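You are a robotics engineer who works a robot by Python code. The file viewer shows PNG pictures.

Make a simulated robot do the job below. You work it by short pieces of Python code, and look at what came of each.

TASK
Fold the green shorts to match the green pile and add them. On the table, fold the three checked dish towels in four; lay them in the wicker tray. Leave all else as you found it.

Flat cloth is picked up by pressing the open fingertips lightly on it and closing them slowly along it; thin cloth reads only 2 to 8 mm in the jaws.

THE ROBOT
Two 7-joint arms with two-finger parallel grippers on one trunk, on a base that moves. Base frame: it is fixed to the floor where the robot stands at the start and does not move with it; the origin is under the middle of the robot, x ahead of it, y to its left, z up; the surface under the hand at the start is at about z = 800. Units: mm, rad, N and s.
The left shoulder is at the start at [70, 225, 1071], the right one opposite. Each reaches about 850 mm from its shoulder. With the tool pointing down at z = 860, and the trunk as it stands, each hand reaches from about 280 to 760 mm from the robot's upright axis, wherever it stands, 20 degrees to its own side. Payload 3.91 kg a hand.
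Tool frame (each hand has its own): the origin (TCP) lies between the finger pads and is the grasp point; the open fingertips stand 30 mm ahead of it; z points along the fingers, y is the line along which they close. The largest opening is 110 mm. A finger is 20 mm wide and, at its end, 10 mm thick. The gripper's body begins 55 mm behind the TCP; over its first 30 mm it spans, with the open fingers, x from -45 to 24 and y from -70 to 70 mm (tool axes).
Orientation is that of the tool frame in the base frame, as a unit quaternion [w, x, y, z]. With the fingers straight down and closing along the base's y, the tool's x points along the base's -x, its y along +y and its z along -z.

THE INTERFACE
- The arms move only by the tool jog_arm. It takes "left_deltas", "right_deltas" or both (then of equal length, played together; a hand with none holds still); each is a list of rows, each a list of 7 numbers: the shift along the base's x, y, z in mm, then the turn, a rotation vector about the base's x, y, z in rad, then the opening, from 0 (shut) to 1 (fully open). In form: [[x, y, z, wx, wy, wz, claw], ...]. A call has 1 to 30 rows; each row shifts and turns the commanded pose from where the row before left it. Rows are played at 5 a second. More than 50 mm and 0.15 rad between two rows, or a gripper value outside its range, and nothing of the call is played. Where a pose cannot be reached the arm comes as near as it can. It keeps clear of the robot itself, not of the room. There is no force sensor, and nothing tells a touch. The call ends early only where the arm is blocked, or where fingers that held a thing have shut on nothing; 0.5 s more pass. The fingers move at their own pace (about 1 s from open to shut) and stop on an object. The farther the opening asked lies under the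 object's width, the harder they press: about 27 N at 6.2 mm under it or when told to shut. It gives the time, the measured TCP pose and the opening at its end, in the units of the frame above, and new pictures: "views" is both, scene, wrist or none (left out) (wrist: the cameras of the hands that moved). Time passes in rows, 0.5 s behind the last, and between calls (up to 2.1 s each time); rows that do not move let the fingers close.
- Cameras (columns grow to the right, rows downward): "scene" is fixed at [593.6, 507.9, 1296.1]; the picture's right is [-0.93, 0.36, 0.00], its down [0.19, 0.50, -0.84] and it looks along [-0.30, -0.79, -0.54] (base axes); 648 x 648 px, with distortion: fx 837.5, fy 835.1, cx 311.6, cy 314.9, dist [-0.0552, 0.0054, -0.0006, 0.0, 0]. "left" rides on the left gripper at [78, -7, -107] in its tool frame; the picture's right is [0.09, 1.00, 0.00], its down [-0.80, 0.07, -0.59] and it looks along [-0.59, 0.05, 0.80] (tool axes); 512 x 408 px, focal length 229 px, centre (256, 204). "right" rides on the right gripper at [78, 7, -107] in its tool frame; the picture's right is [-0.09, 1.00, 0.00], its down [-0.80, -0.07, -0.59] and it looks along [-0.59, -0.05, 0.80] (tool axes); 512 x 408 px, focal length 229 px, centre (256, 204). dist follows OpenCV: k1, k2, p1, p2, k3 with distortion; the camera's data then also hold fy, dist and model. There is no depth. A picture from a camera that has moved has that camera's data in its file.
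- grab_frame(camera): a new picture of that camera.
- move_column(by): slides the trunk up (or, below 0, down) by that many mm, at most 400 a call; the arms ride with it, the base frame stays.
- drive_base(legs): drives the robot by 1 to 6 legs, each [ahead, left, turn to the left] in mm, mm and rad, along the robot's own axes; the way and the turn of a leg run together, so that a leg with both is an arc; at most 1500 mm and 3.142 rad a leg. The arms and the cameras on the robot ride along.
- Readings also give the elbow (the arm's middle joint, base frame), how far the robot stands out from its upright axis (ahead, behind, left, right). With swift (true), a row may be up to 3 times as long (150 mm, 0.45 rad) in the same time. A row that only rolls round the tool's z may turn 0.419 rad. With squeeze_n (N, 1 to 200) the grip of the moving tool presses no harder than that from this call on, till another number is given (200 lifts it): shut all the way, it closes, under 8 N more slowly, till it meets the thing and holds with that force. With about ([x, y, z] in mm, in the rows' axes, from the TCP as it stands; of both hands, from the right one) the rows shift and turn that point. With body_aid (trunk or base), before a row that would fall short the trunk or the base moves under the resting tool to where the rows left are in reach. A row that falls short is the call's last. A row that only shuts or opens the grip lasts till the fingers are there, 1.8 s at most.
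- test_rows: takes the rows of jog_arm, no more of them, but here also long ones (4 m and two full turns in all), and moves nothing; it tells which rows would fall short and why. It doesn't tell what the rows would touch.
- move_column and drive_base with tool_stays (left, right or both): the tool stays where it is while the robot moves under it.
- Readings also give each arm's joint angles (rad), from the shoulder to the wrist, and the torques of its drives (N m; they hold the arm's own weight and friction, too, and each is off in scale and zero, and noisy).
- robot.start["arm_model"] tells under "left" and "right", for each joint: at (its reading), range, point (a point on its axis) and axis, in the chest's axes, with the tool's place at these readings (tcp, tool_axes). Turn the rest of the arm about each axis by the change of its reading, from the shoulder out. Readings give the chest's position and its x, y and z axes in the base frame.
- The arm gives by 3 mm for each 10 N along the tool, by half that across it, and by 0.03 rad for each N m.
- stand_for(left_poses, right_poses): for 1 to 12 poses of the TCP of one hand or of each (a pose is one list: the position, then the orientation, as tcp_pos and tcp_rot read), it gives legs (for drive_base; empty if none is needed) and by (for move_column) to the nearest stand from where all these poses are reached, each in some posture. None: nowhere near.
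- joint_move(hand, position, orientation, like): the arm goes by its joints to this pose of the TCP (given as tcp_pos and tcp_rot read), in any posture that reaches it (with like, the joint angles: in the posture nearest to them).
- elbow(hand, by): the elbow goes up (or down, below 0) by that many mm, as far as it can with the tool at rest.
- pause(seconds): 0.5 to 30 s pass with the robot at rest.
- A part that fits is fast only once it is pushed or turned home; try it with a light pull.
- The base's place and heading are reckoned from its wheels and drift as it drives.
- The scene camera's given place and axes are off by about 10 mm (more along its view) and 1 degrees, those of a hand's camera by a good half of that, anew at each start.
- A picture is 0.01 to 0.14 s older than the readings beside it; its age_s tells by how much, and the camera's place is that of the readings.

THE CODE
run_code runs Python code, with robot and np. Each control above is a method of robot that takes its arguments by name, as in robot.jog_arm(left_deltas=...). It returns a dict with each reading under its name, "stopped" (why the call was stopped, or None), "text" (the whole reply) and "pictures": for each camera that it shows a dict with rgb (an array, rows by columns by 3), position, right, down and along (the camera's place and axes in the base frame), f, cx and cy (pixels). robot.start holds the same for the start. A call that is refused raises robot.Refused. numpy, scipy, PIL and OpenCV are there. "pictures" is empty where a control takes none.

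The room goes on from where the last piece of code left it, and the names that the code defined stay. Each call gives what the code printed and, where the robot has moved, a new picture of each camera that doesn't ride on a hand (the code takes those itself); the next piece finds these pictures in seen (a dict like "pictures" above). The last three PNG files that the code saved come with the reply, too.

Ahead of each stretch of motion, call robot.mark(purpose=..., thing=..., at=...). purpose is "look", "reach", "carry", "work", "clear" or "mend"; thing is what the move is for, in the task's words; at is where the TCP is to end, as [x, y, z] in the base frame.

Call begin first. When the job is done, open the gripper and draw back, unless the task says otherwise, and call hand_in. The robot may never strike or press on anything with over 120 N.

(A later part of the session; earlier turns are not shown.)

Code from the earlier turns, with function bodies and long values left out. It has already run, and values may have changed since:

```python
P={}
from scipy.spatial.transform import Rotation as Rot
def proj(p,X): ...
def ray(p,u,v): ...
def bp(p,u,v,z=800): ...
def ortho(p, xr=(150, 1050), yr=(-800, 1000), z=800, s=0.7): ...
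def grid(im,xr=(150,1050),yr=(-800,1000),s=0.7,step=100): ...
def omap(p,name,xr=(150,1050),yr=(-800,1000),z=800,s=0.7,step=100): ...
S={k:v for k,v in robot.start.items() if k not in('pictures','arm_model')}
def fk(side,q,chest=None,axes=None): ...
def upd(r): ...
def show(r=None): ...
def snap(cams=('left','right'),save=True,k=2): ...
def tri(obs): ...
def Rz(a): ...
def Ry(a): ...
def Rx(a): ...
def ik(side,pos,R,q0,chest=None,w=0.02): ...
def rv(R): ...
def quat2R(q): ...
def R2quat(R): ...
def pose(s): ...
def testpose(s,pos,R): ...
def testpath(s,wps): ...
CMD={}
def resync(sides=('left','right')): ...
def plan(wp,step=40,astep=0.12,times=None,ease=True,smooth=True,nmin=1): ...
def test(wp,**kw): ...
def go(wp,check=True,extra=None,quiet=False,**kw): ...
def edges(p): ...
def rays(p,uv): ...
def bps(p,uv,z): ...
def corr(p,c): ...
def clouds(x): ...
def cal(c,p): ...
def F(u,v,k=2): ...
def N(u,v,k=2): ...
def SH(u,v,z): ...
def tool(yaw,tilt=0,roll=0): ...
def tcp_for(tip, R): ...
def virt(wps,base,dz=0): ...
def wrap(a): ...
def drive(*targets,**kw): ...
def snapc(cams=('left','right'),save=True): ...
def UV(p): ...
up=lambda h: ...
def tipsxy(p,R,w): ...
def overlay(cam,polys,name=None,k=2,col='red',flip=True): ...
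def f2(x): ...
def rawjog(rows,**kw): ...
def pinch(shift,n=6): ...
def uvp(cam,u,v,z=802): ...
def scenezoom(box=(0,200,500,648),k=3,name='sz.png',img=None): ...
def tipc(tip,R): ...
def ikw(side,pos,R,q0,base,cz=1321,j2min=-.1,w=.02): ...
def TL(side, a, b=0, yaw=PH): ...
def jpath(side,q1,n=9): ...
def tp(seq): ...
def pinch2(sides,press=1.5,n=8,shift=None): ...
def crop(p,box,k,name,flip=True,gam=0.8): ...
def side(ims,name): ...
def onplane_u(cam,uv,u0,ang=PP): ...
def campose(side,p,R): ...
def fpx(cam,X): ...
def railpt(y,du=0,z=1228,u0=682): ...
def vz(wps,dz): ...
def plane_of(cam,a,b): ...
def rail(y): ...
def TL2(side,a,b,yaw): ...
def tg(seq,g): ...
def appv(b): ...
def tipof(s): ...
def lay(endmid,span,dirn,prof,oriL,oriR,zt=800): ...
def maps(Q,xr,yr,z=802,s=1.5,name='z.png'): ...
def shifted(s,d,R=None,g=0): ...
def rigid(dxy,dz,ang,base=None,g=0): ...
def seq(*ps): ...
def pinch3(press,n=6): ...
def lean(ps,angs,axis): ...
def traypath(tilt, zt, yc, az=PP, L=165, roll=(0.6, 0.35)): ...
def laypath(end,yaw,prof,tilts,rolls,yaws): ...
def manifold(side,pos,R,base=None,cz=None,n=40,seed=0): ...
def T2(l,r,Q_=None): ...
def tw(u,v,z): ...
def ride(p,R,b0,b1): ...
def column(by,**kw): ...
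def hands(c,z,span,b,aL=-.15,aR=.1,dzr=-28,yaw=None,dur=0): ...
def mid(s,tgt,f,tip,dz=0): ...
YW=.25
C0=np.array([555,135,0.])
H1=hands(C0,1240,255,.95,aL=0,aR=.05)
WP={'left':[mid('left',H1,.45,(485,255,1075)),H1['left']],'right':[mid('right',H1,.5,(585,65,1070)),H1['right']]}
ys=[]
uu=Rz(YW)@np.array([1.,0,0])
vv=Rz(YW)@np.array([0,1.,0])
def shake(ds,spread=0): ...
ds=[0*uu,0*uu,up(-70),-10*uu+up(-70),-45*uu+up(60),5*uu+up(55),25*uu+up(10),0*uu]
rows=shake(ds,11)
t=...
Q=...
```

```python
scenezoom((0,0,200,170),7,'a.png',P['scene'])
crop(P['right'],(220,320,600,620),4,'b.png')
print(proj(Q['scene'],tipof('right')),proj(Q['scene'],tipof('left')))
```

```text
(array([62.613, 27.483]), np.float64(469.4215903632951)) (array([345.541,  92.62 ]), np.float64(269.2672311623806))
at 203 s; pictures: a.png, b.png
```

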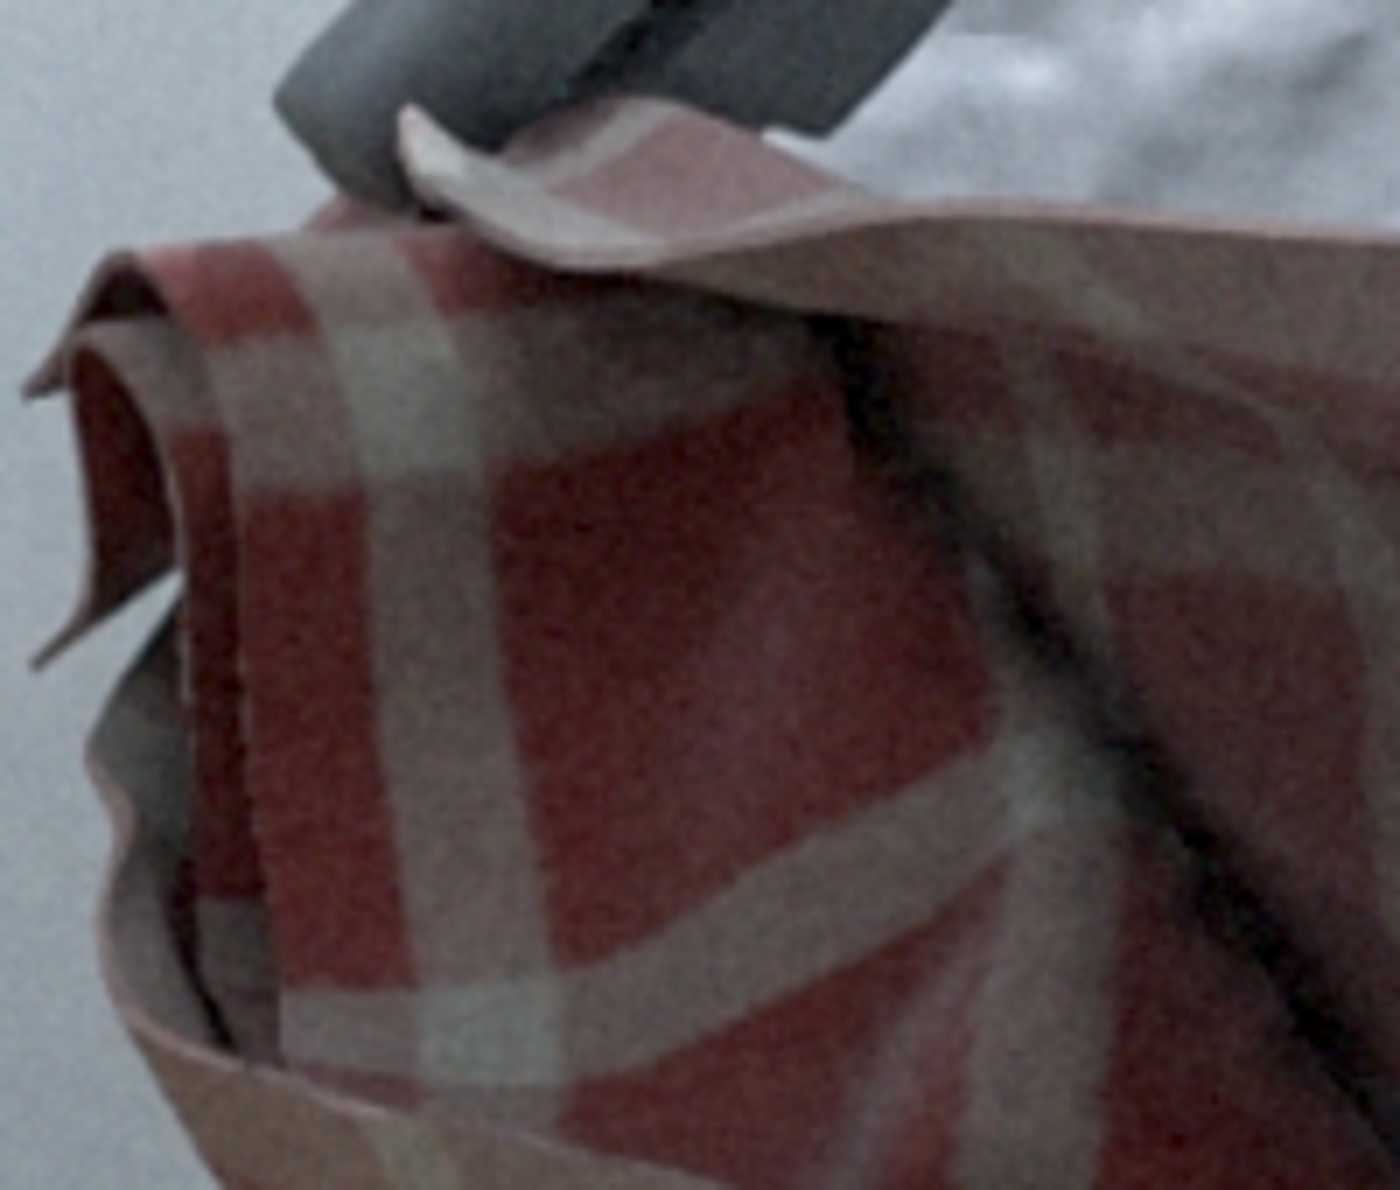

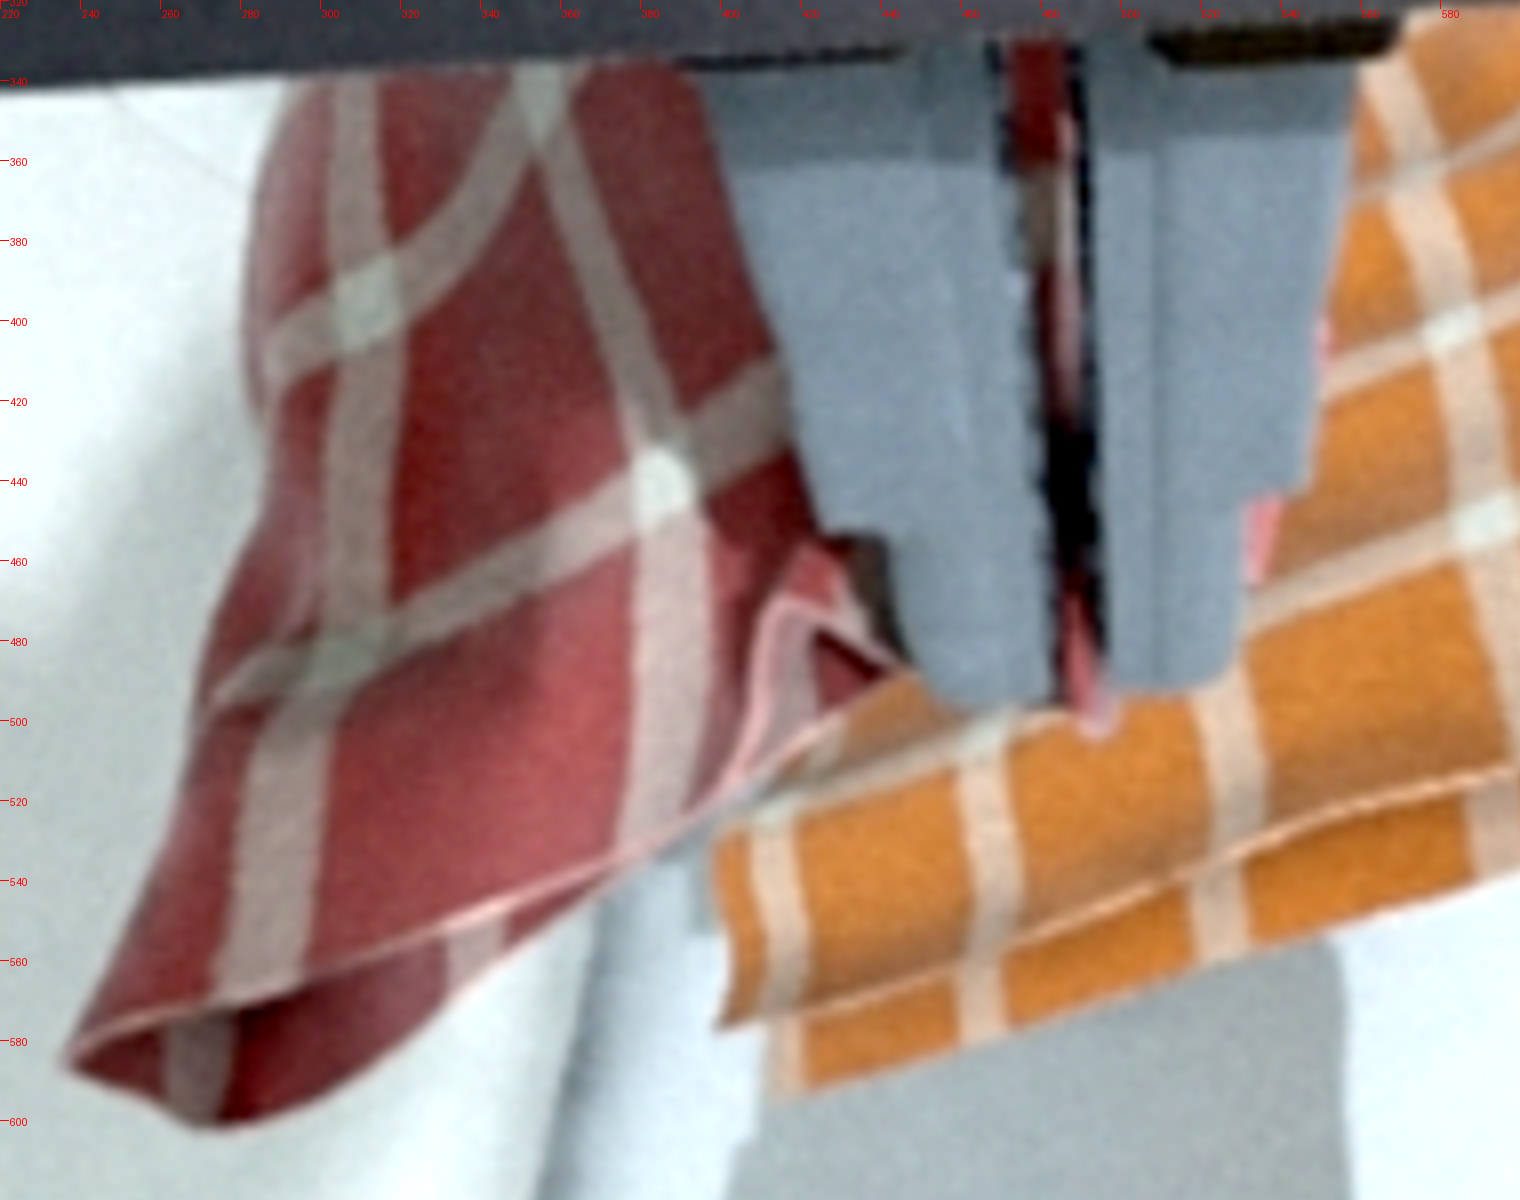

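```python
print('apex',tri([(Q['left'],*F(762,392)),(Q['scene'],397/2,708/2)]))
Y2=.15; u2=Rz(Y2)@np.array([1.,0,0]); v2=Rz(Y2)@np.array([0,1.,0])
dd=(149*u2+197*v2); dd/=np.linalg.norm(dd)
M0=np.array([440,15,800.])
def leanR(R,dirn,ang):   # fingers lean toward dirn
    ax=np.cross([0,0,-1.],dirn); return Rot.from_rotvec(ax/np.linalg.norm(ax)*ang).as_matrix()@R
RLf=leanR(tool(-2.9,-.3),-dd,.35); RRf=tool(np.pi+Y2,-.3)
def slerp(R0,R1,f): return Rot.from_rotvec(rv(R1@R0.T)*f).as_matrix()@R0
RL0,RR0=CMD['left'][1],CMD['right'][1]
RRb=leanR(tool(2.75,-.45),dd,.15)
Lw=[(M0+150*dd+up(275),slerp(RL0,RLf,.4)),(M0+150*dd+up(190),slerp(RL0,RLf,.65)),(M0+205*dd+up(115),slerp(RL0,RLf,.9)),(M0+240*dd+up(45),RLf),(M0+252*dd+up(12),RLf)]
Rw=[(M0+30*u2-45*v2+up(265),slerp(RR0,RRb,.4)),(M0+20*u2-30*v2+up(205),slerp(RR0,RRb,.7)),(M0+35*dd+up(198),slerp(RR0,RRb,.9)),(M0+85*dd+up(182),RRb),(M0+115*dd+up(168),RRb)]
for a,b in zip(Lw,Rw): print(a[0].round(),b[0].round(),np.linalg.norm(a[0]-b[0]).round(),np.linalg.norm(a[0]-M0).round(),np.linalg.norm(b[0]-M0).round())
WP={'left':tp(Lw),'right':tp(Rw)}
print(test(WP))
for s in WP:
    q=np.array(S[s+'_joint angles'])
    for p,R,g in WP[s]:
        q,e1,e2,pts=ikw(s,p,R,q,S['robot x, y, heading'],1322,j2min=-.2); print(s,q.round(2),round(e1,1),pts[3].round())
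```

```text
apex (array([ 527.23 ,  137.838, 1050.751]), [array([1.3, 1. ]), array([2.5, 2.9])])
[ 512.  147. 1075.] [ 476.  -25. 1065.] 176.0 313.0 270.0
[512. 147. 990.] [ 464.  -12. 1005.] 166.0 242.0 208.0
[538. 195. 915.] [457.  46. 998.] 189.0 235.0 201.0
[555. 226. 845.] [481.  90. 982.] 207.0 244.0 201.0
[560. 236. 812.] [495. 116. 968.] 208.0 252.0 204.0
17 rows: every row is in reach
left [ 2.14  0.32 -2.21  2.09 -0.73 -0.4   1.01] 0.0 [ 254.  402. 1470.]
left [ 2.01  0.28 -2.36  1.91 -0.47 -0.19  0.5 ] 0.0 [ 276.  400. 1435.]
left [ 1.87  0.19 -2.54  1.54 -0.34  0.22  0.05] 0.0 [ 299.  379. 1396.]
left [ 1.65  0.12 -2.57  1.21 -0.35  0.38 -0.19] 0.0 [ 315.  364. 1331.]
left [ 1.54  0.11 -2.57  1.08 -0.34  0.4  -0.24] 0.0 [ 315.  360. 1298.]
right [ 1.92  0.89 -2.04  2.5  -1.24 -0.75  1.14] 0.0 [ 381. -339. 1384.]
right [ 1.81  0.66 -2.08  2.35 -1.27 -0.68  1.01] 0.0 [ 418. -275. 1374.]
right [ 1.79  0.34 -2.    2.15 -1.4  -0.48  1.  ] 0.0 [ 436. -183. 1377.]
right [ 1.74  0.19 -2.    1.9  -1.37 -0.39  0.82] 0.0 [ 436. -137. 1366.]
right [ 1.71  0.12 -2.01  1.76 -1.33 -0.39  0.76] 0.0 [ 434. -115. 1356.]
at 203 s; pictures: scene
```

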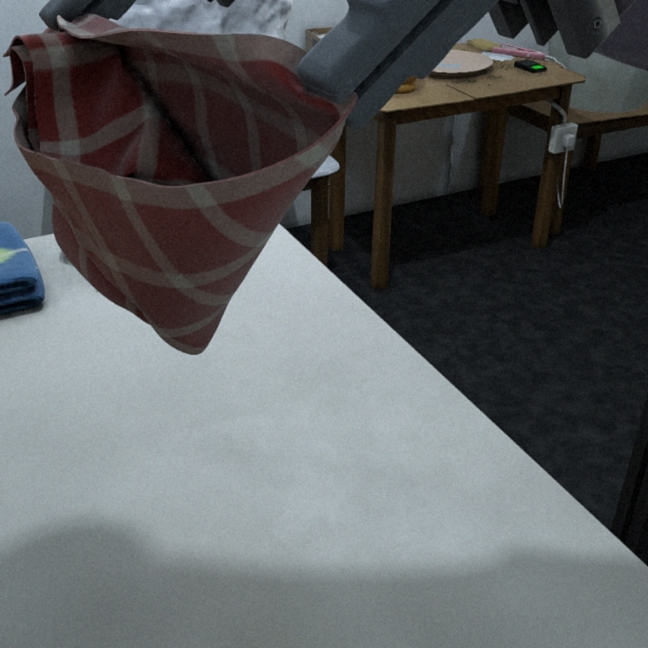

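```python
Y2=.28; u2=Rz(Y2)@np.array([1.,0,0]); v2=Rz(Y2)@np.array([0,1.,0])
dd=(149*u2+197*v2); dd/=np.linalg.norm(dd)
M0=np.array([482,5,800.])
RLf=leanR(tool(-2.8,-.3),-dd,.35); RRf=tool(np.pi+Y2,-.3)
RRb=leanR(tool(2.85,-.45),dd,.15)
Lw=[(M0+np.array([15,125,290]),slerp(RL0,RLf,.4)),(M0+np.array([25,100,200]),slerp(RL0,RLf,.65)),(M0+175*dd+up(135),slerp(RL0,RLf,.9)),(M0+228*dd+up(50),RLf),(M0+243*dd+up(12),RLf)]
Rw=[(M0+np.array([20,-72,275]),slerp(RR0,RRb,.4)),(M0+np.array([0,-70,200]),slerp(RR0,RRb,.7)),(M0+10*dd+up(196),slerp(RR0,RRb,.9)),(M0+75*dd+up(182),RRb),(M0+105*dd+up(168),RRb)]
for a,b in zip(Lw,Rw): print(a[0].round(),b[0].round(),np.linalg.norm(a[0]-b[0]).round(),np.linalg.norm(a[0]-M0).round(),np.linalg.norm(b[0]-M0).round())
WP={'left':tp(Lw),'right':tp(Rw)}
t=test(WP,step=32); print(t)
if 'every row' in t:
    robot.mark(purpose='mend',thing='red checked dish towel',at=[float(x) for x in WP['left'][-1][0]])
    go(WP,step=32); Q=snapc(('left','right','scene'))
```

```text
[ 497.  130. 1090.] [ 502.  -67. 1075.] 198.0 316.0 285.0
[ 507.  105. 1000.] [ 482.  -65. 1000.] 172.0 225.0 212.0
[545. 168. 935.] [486.  14. 996.] 176.0 221.0 196.0
[564. 218. 850.] [509.  75. 982.] 202.0 233.0 197.0
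[569. 232. 812.] [520. 103. 968.] 208.0 243.0 198.0
18 rows: every row is in reach
left 18 rows; at [565.6 239.2 841.9] err [1.  0.9 1. ] rot [-0.002 -0.001 -0.002] w 2.2 q [1.415, 0.23, -2.19, 1.045, -0.644, 0.236, -0.459]
right 18 rows; at [505.1 104.2 995.3] err [-0.7  1.2  0.7] rot [ 0.003  0.    -0.004] w 3.2 q [1.731, 0.218, -2.032, 1.801, -1.239, -0.417, 0.588]
at 208 s; pictures: scene, left.png, right.png, scene.png
```

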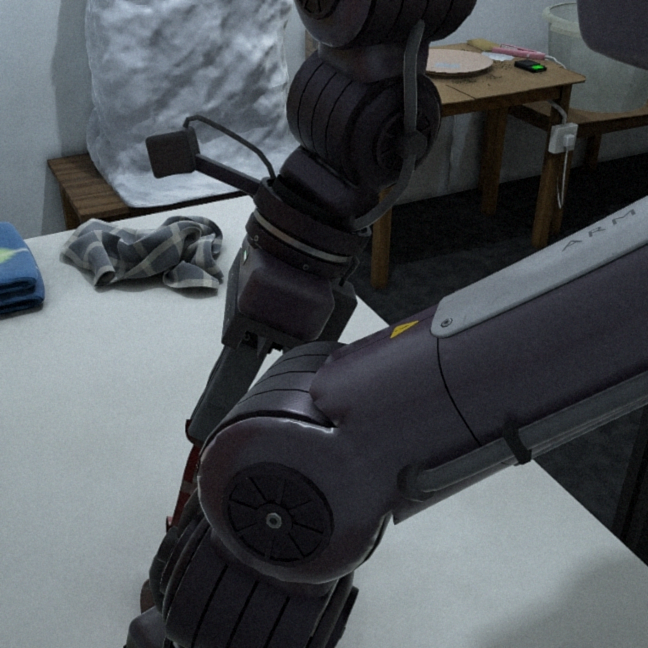

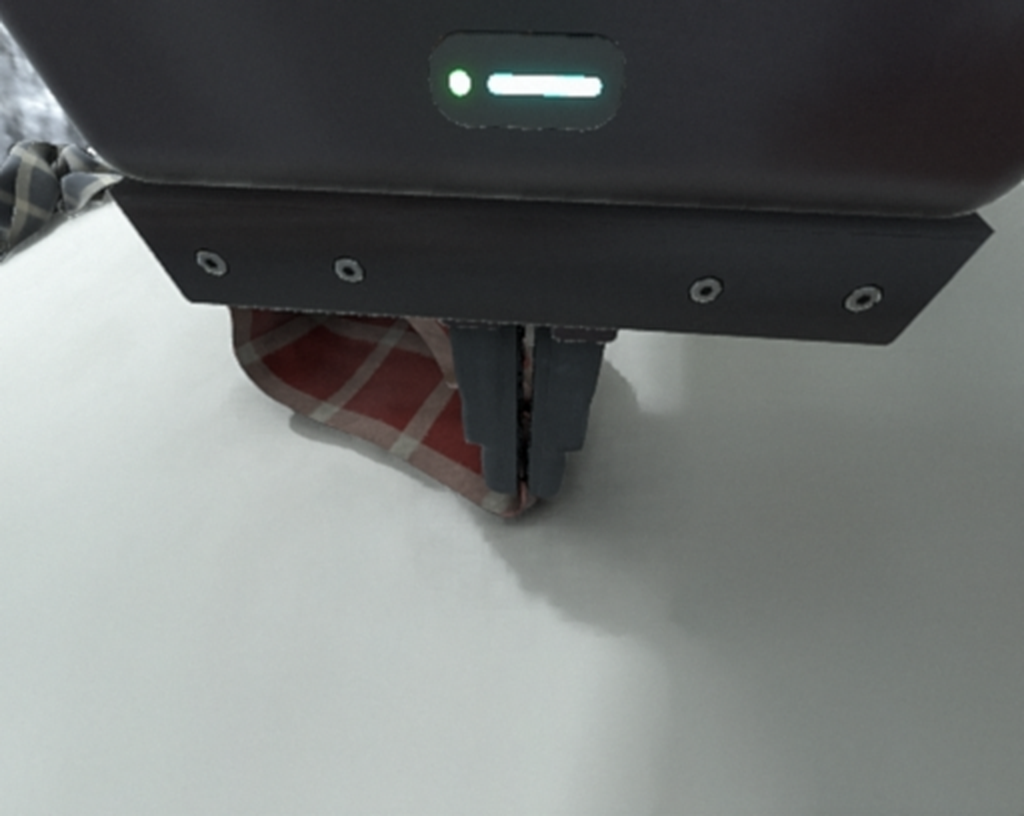

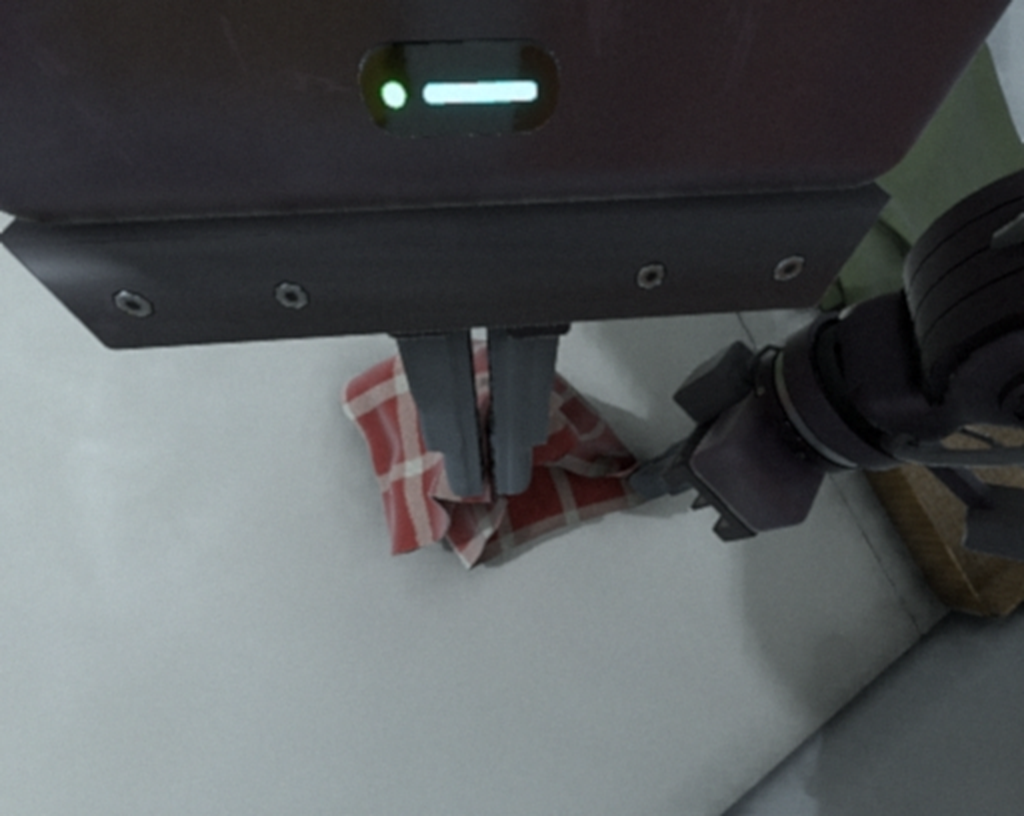

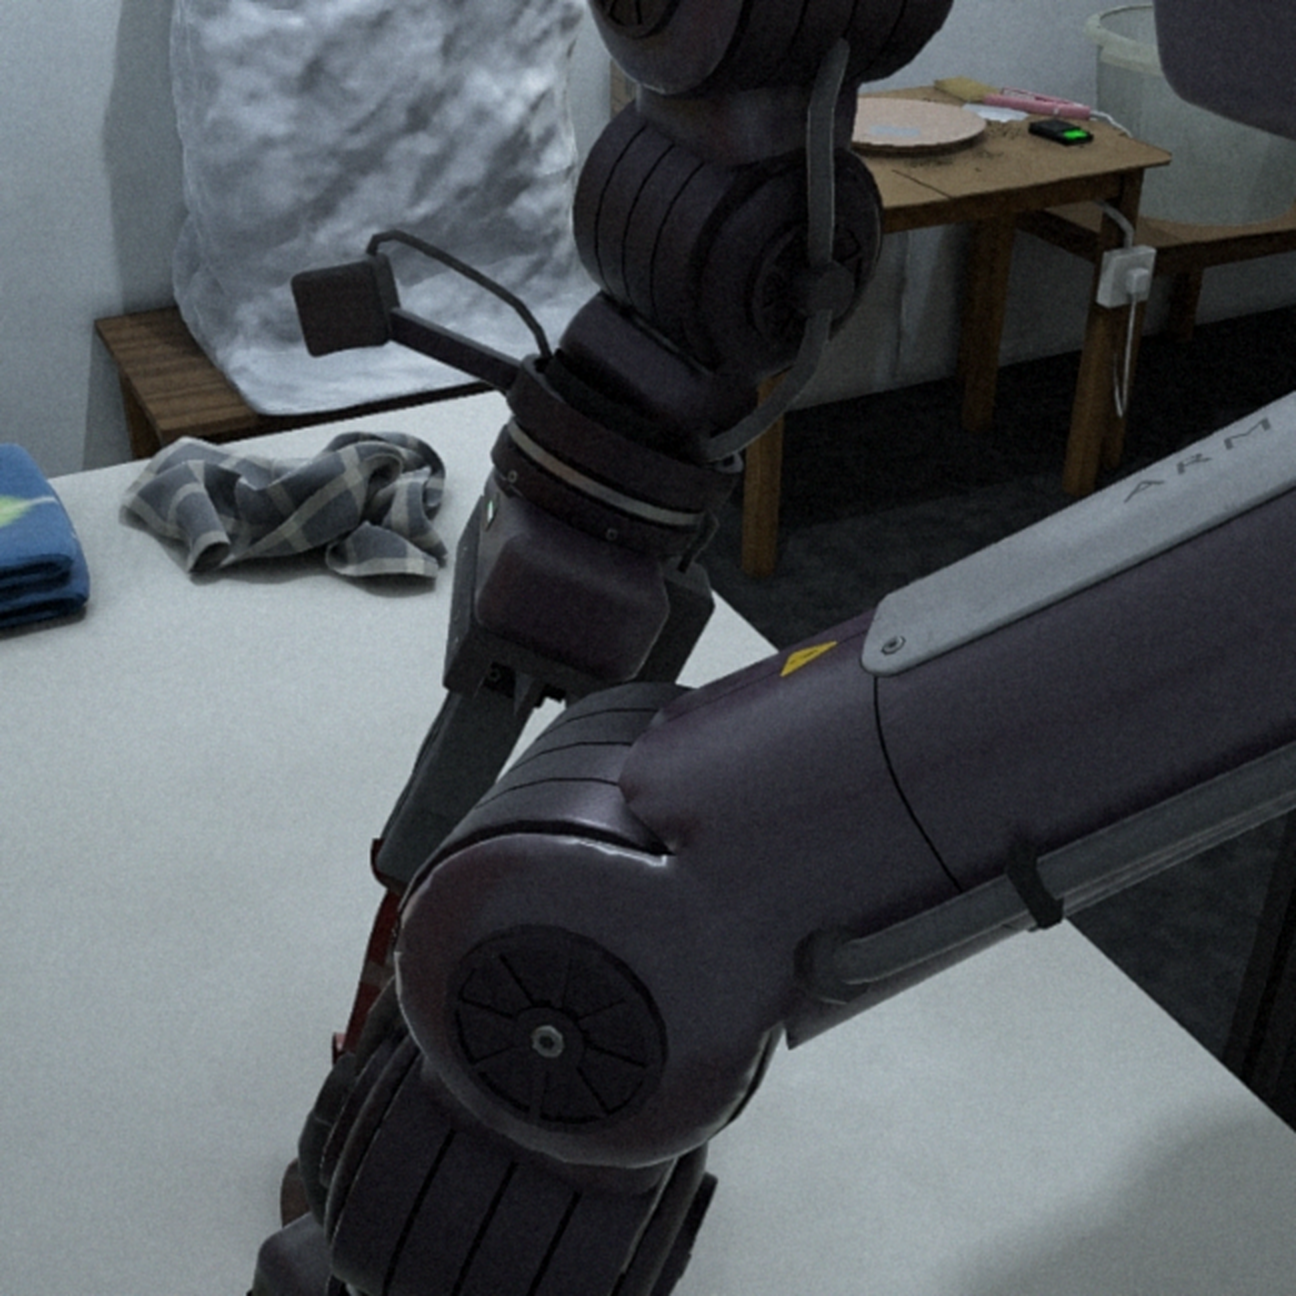

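```python
crop(P['right'],(330,320,680,590),4,'b.png',gam=.7); crop(P['left'],(220,290,620,540),4,'a.png',gam=.6)
maps(Q,(380,680),(-40,300),z=804,s=2)
```

```text
at 208 s; pictures: b.png, a.png
```

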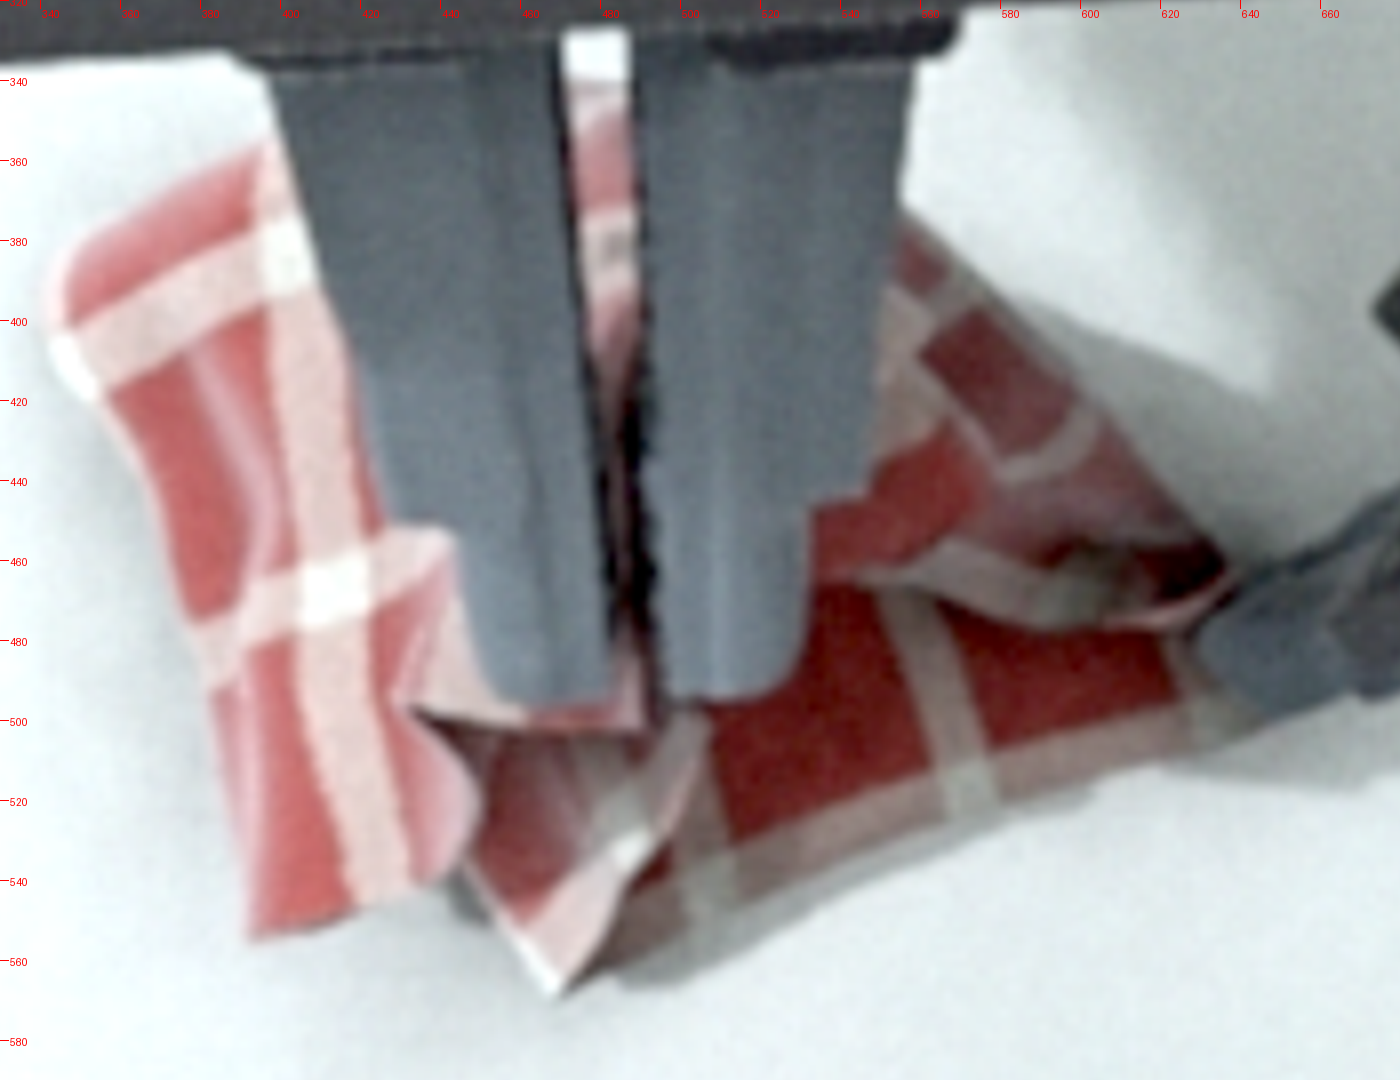

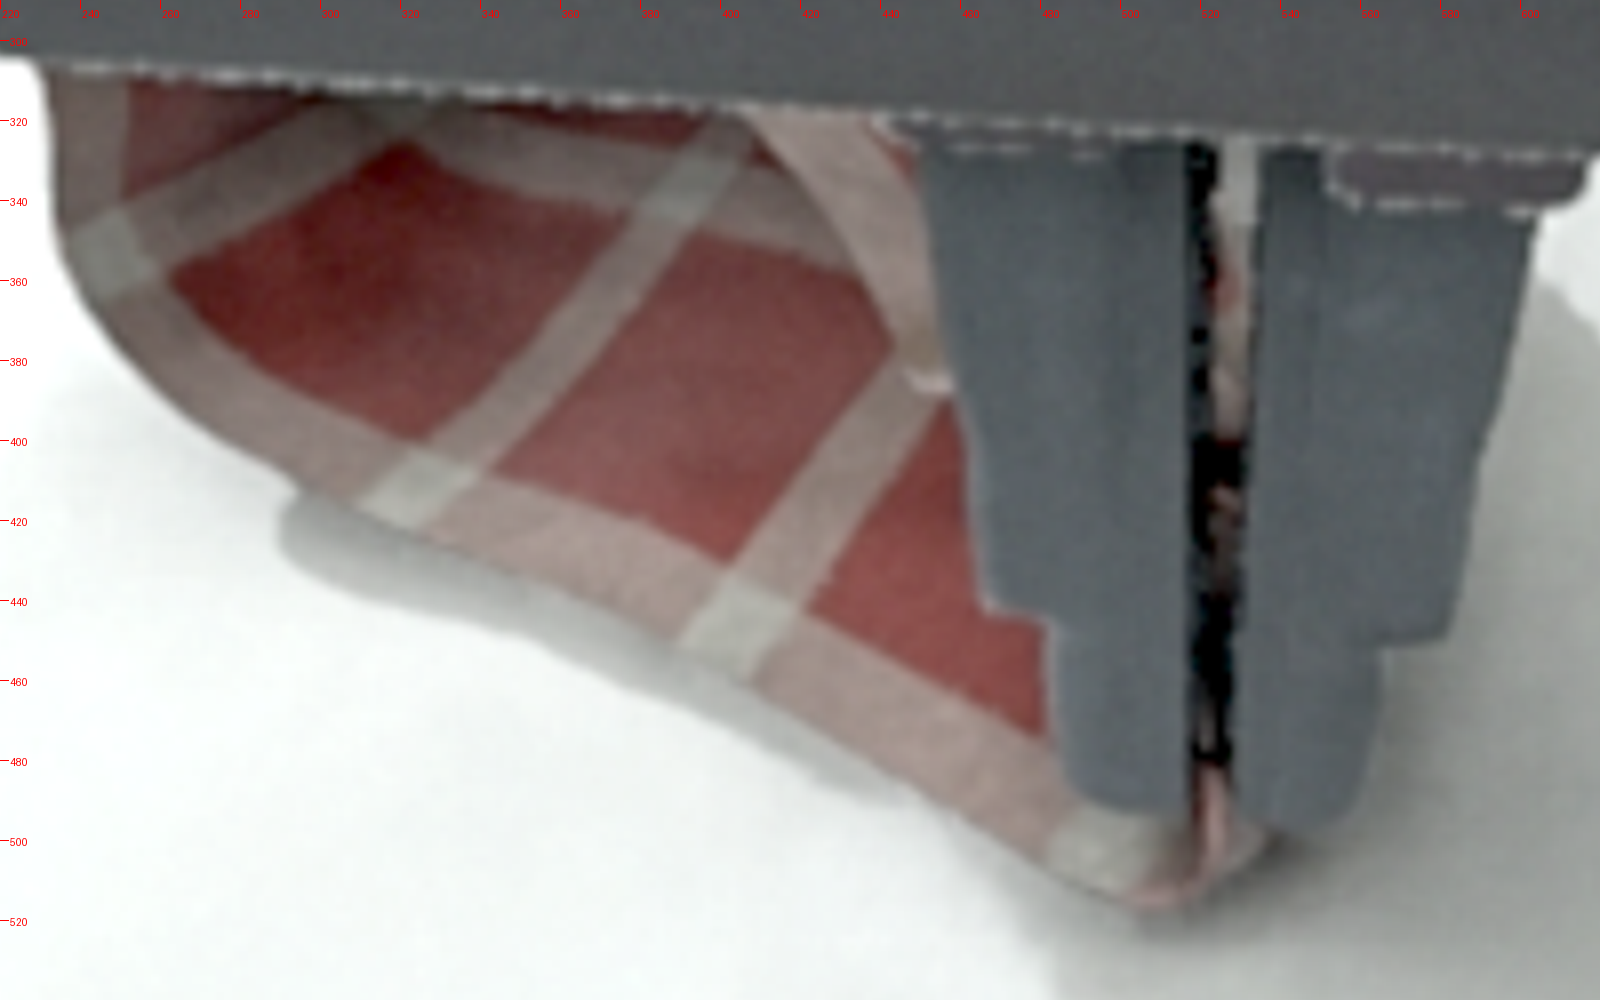

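```python
for l,r in [((495,503),(634,499)),((405,445),(573,519)),((325,410),(506,540))]:
    print(T2(l,r), bp(Q['left'],*F(*l),805).round())
for uv in [(345,405),(392,553),(468,568),(560,372),(480,342),(565,458),(595,470)]:
    print(uv,[bp(Q['right'],*F(*uv),z).round().tolist() for z in (805,830,860)])
omap(Q['right'],'z.png',(380,680),(-40,300),z=805,s=3,step=50)
```

```text
(array([582.7, 225.6, 802.7]), [array([-1. ,  0.9]), array([-0. , -0.7])]) [584. 226. 805.]
(array([576.1, 176.9, 803.1]), [array([ 1.1, -0.8]), array([-0. ,  0.7])]) [576. 179. 805.]
(array([572.1, 126.4, 802.8]), [array([-0.4,  0.3]), array([-0. , -0.4])]) [573. 129. 805.]
(345, 405) [[447.0, 57.0, 805.0], [453.0, 59.0, 830.0], [460.0, 61.0, 860.0]]
(392, 553) [[550.0, 54.0, 805.0], [548.0, 56.0, 830.0], [545.0, 59.0, 860.0]]
(468, 568) [[578.0, 96.0, 805.0], [574.0, 95.0, 830.0], [568.0, 93.0, 860.0]]
(560, 372) [[474.0, 209.0, 805.0], [478.0, 199.0, 830.0], [483.0, 187.0, 860.0]]
(480, 342) [[434.0, 160.0, 805.0], [441.0, 154.0, 830.0], [449.0, 146.0, 860.0]]
(565, 458) [[535.0, 187.0, 805.0], [534.0, 179.0, 830.0], [533.0, 169.0, 860.0]]
(595, 470) [[551.0, 205.0, 805.0], [549.0, 195.0, 830.0], [546.0, 184.0, 860.0]]
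at 208 s; pictures: z.png
```

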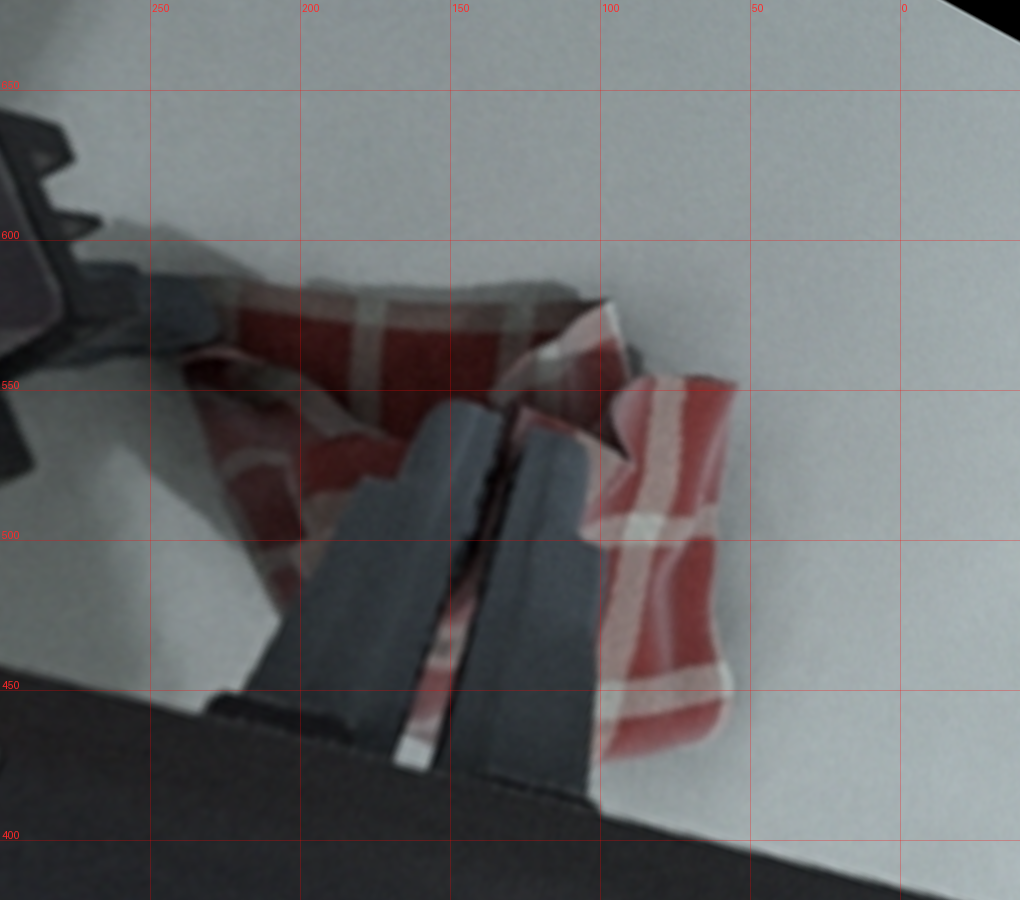

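```python
RR1=tool(np.pi-.15,-.35)
Rw=[(np.array([465,165,955.]),slerp(RRb,RR1,.5)),(np.array([425,228,925.]),RR1)]
WP={'right':tp(Rw)}
t=test(WP,step=30); print(t)
if 'every row' in t:
    go(WP,step=30); Q=snapc(('left','right'))
    crop(P['right'],(280,320,760,680),3,'b.png',gam=.7)
```

```text
7 rows: every row is in reach
right 7 rows; at [413.6 231.6 953.4] err [-1.2  2.1  0.2] rot [ 0.002 -0.007 -0.004] w 3.0 q [1.627, -0.291, -2.028, 1.393, -1.29, -0.18, 0.538]
at 210 s; pictures: scene, left.png, right.png, b.png
```

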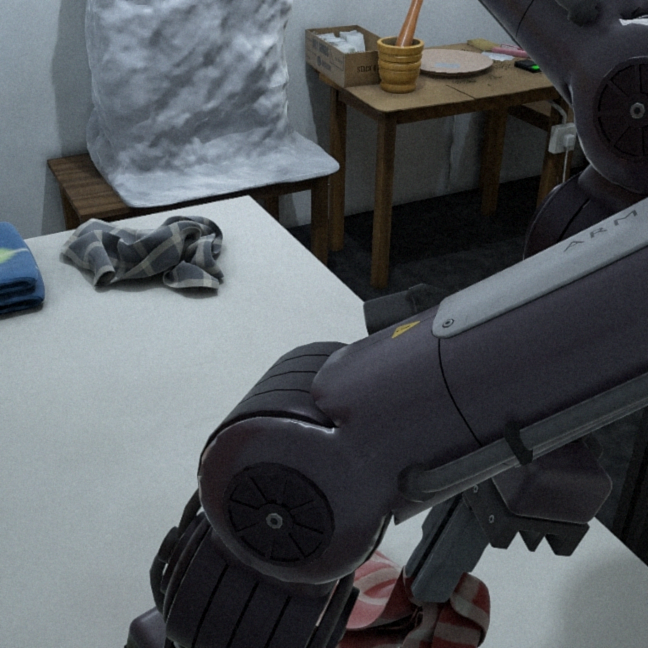

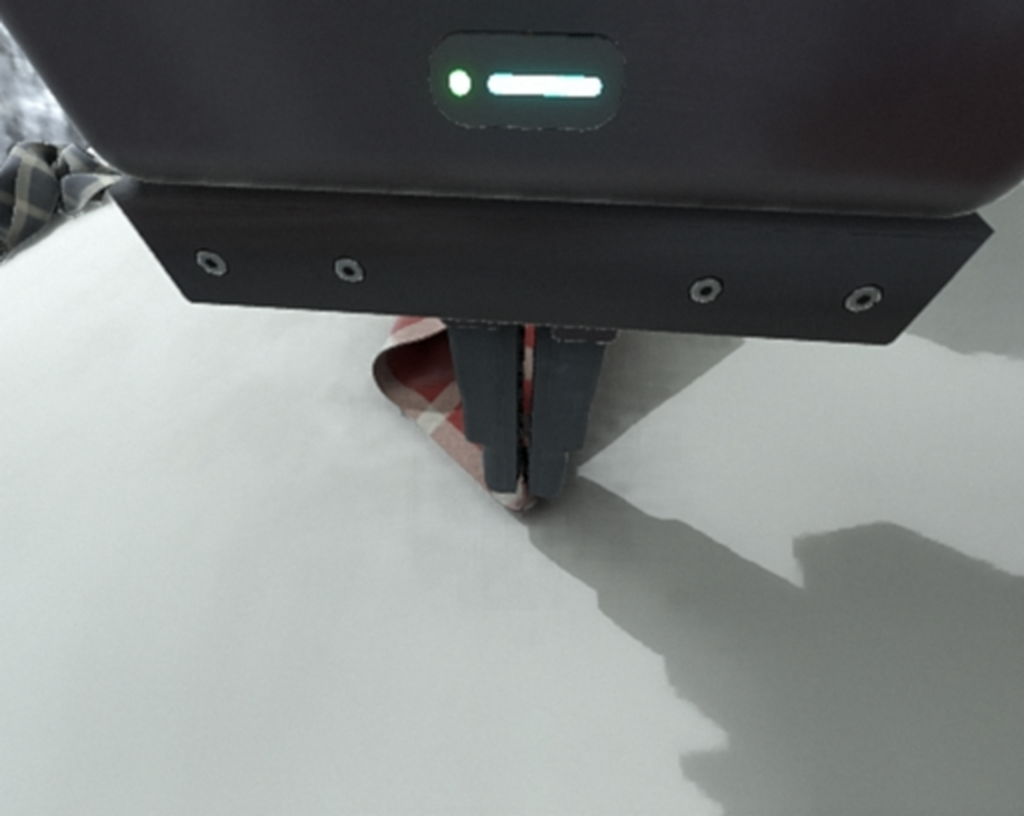

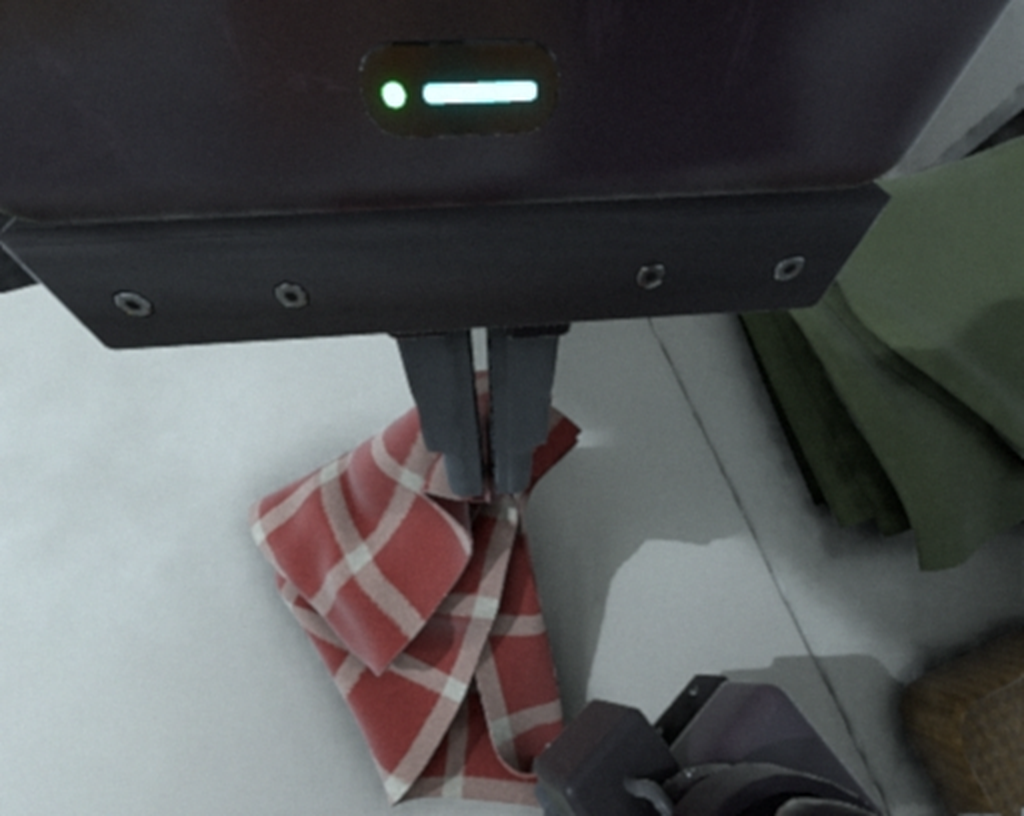

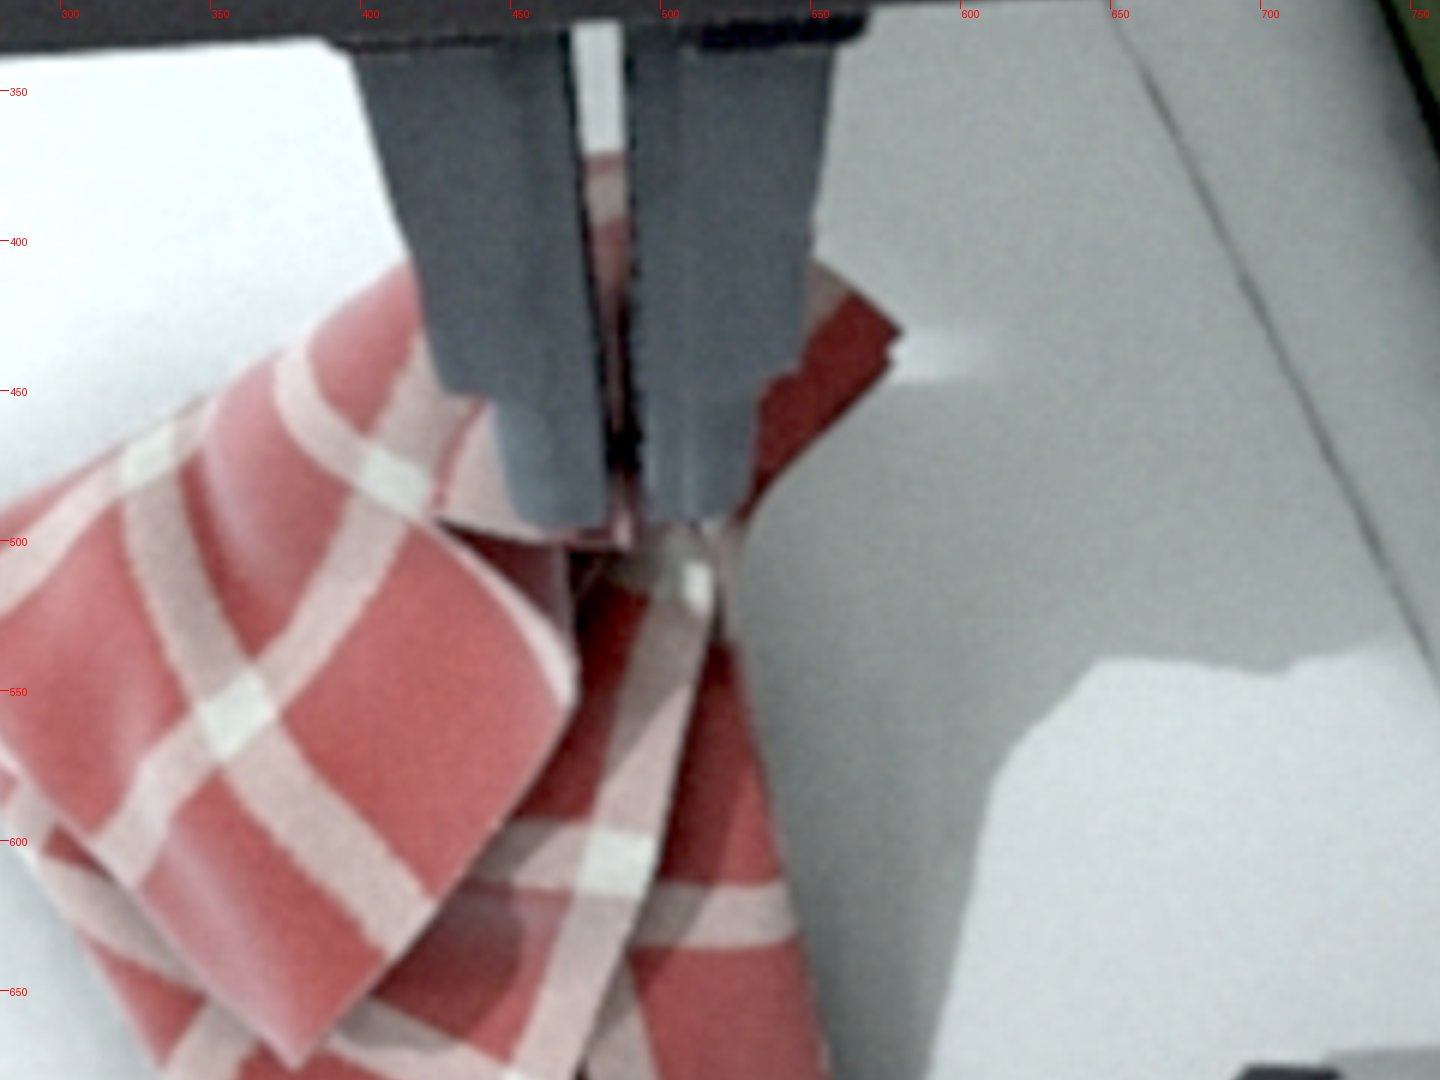

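```python
pl,Rl=CMD['left']; pr,Rr=CMD['right']
RLh=TL2('left',-.15,.9,.25); RRv=tool(1.0,1.05)
Lw=[(pl,Rl,0),(pl+up(25),Rl,0),(tipc((545,215,1010),slerp(Rl,RLh,.5)),slerp(Rl,RLh,.5),0),(tipc((530,160,1215),RLh),RLh,0)]
Rw=[(pr,Rr,.35),(pr+np.array([0,-35,35]),slerp(Rr,RRv,.1),.4),(tipc((440,30,965),slerp(Rr,RRv,.55)),slerp(Rr,RRv,.55),.45),(tipc((450,-20,935),RRv),RRv,.45)]
WP={'left':Lw,'right':Rw}
t=test(WP,times=[2.5,2.5,8,8]); print(t)
if 'every row' in t:
    robot.mark(purpose='mend',thing='red checked dish towel',at=[float(x) for x in Lw[-1][0]+up(110)])
    go(WP,times=[2.5,2.5,8,8]); column(110); print(S['left_elbow']); Q=snapc(('left','right','scene'))
```

```text
22 rows: every row is in reach
left 22 rows; at [ 508.1  159.6 1234.4] err [1.7 1.  1. ] rot [ 0.003 -0.002 -0.004] w 2.2 q [2.105, 0.414, -1.735, 2.101, -1.307, -0.466, 1.62]
right 22 rows; at [435.3 -41.7 950.5] err [-0.6  0.2  0.6] rot [ 0.001  0.003 -0.001] w 48.0 q [1.042, 1.388, -2.105, 2.185, 0.372, -0.119, 0.929]
chest [23.7, 28.1, 1432.0] stopped None [('left', array([2.4, 0. , 0.4])), ('right', array([ 0.3, -0.2, -0.2]))]
[244.0, 422.0, 1573.0]
at 221 s; pictures: scene, left.png, right.png, scene.png
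```

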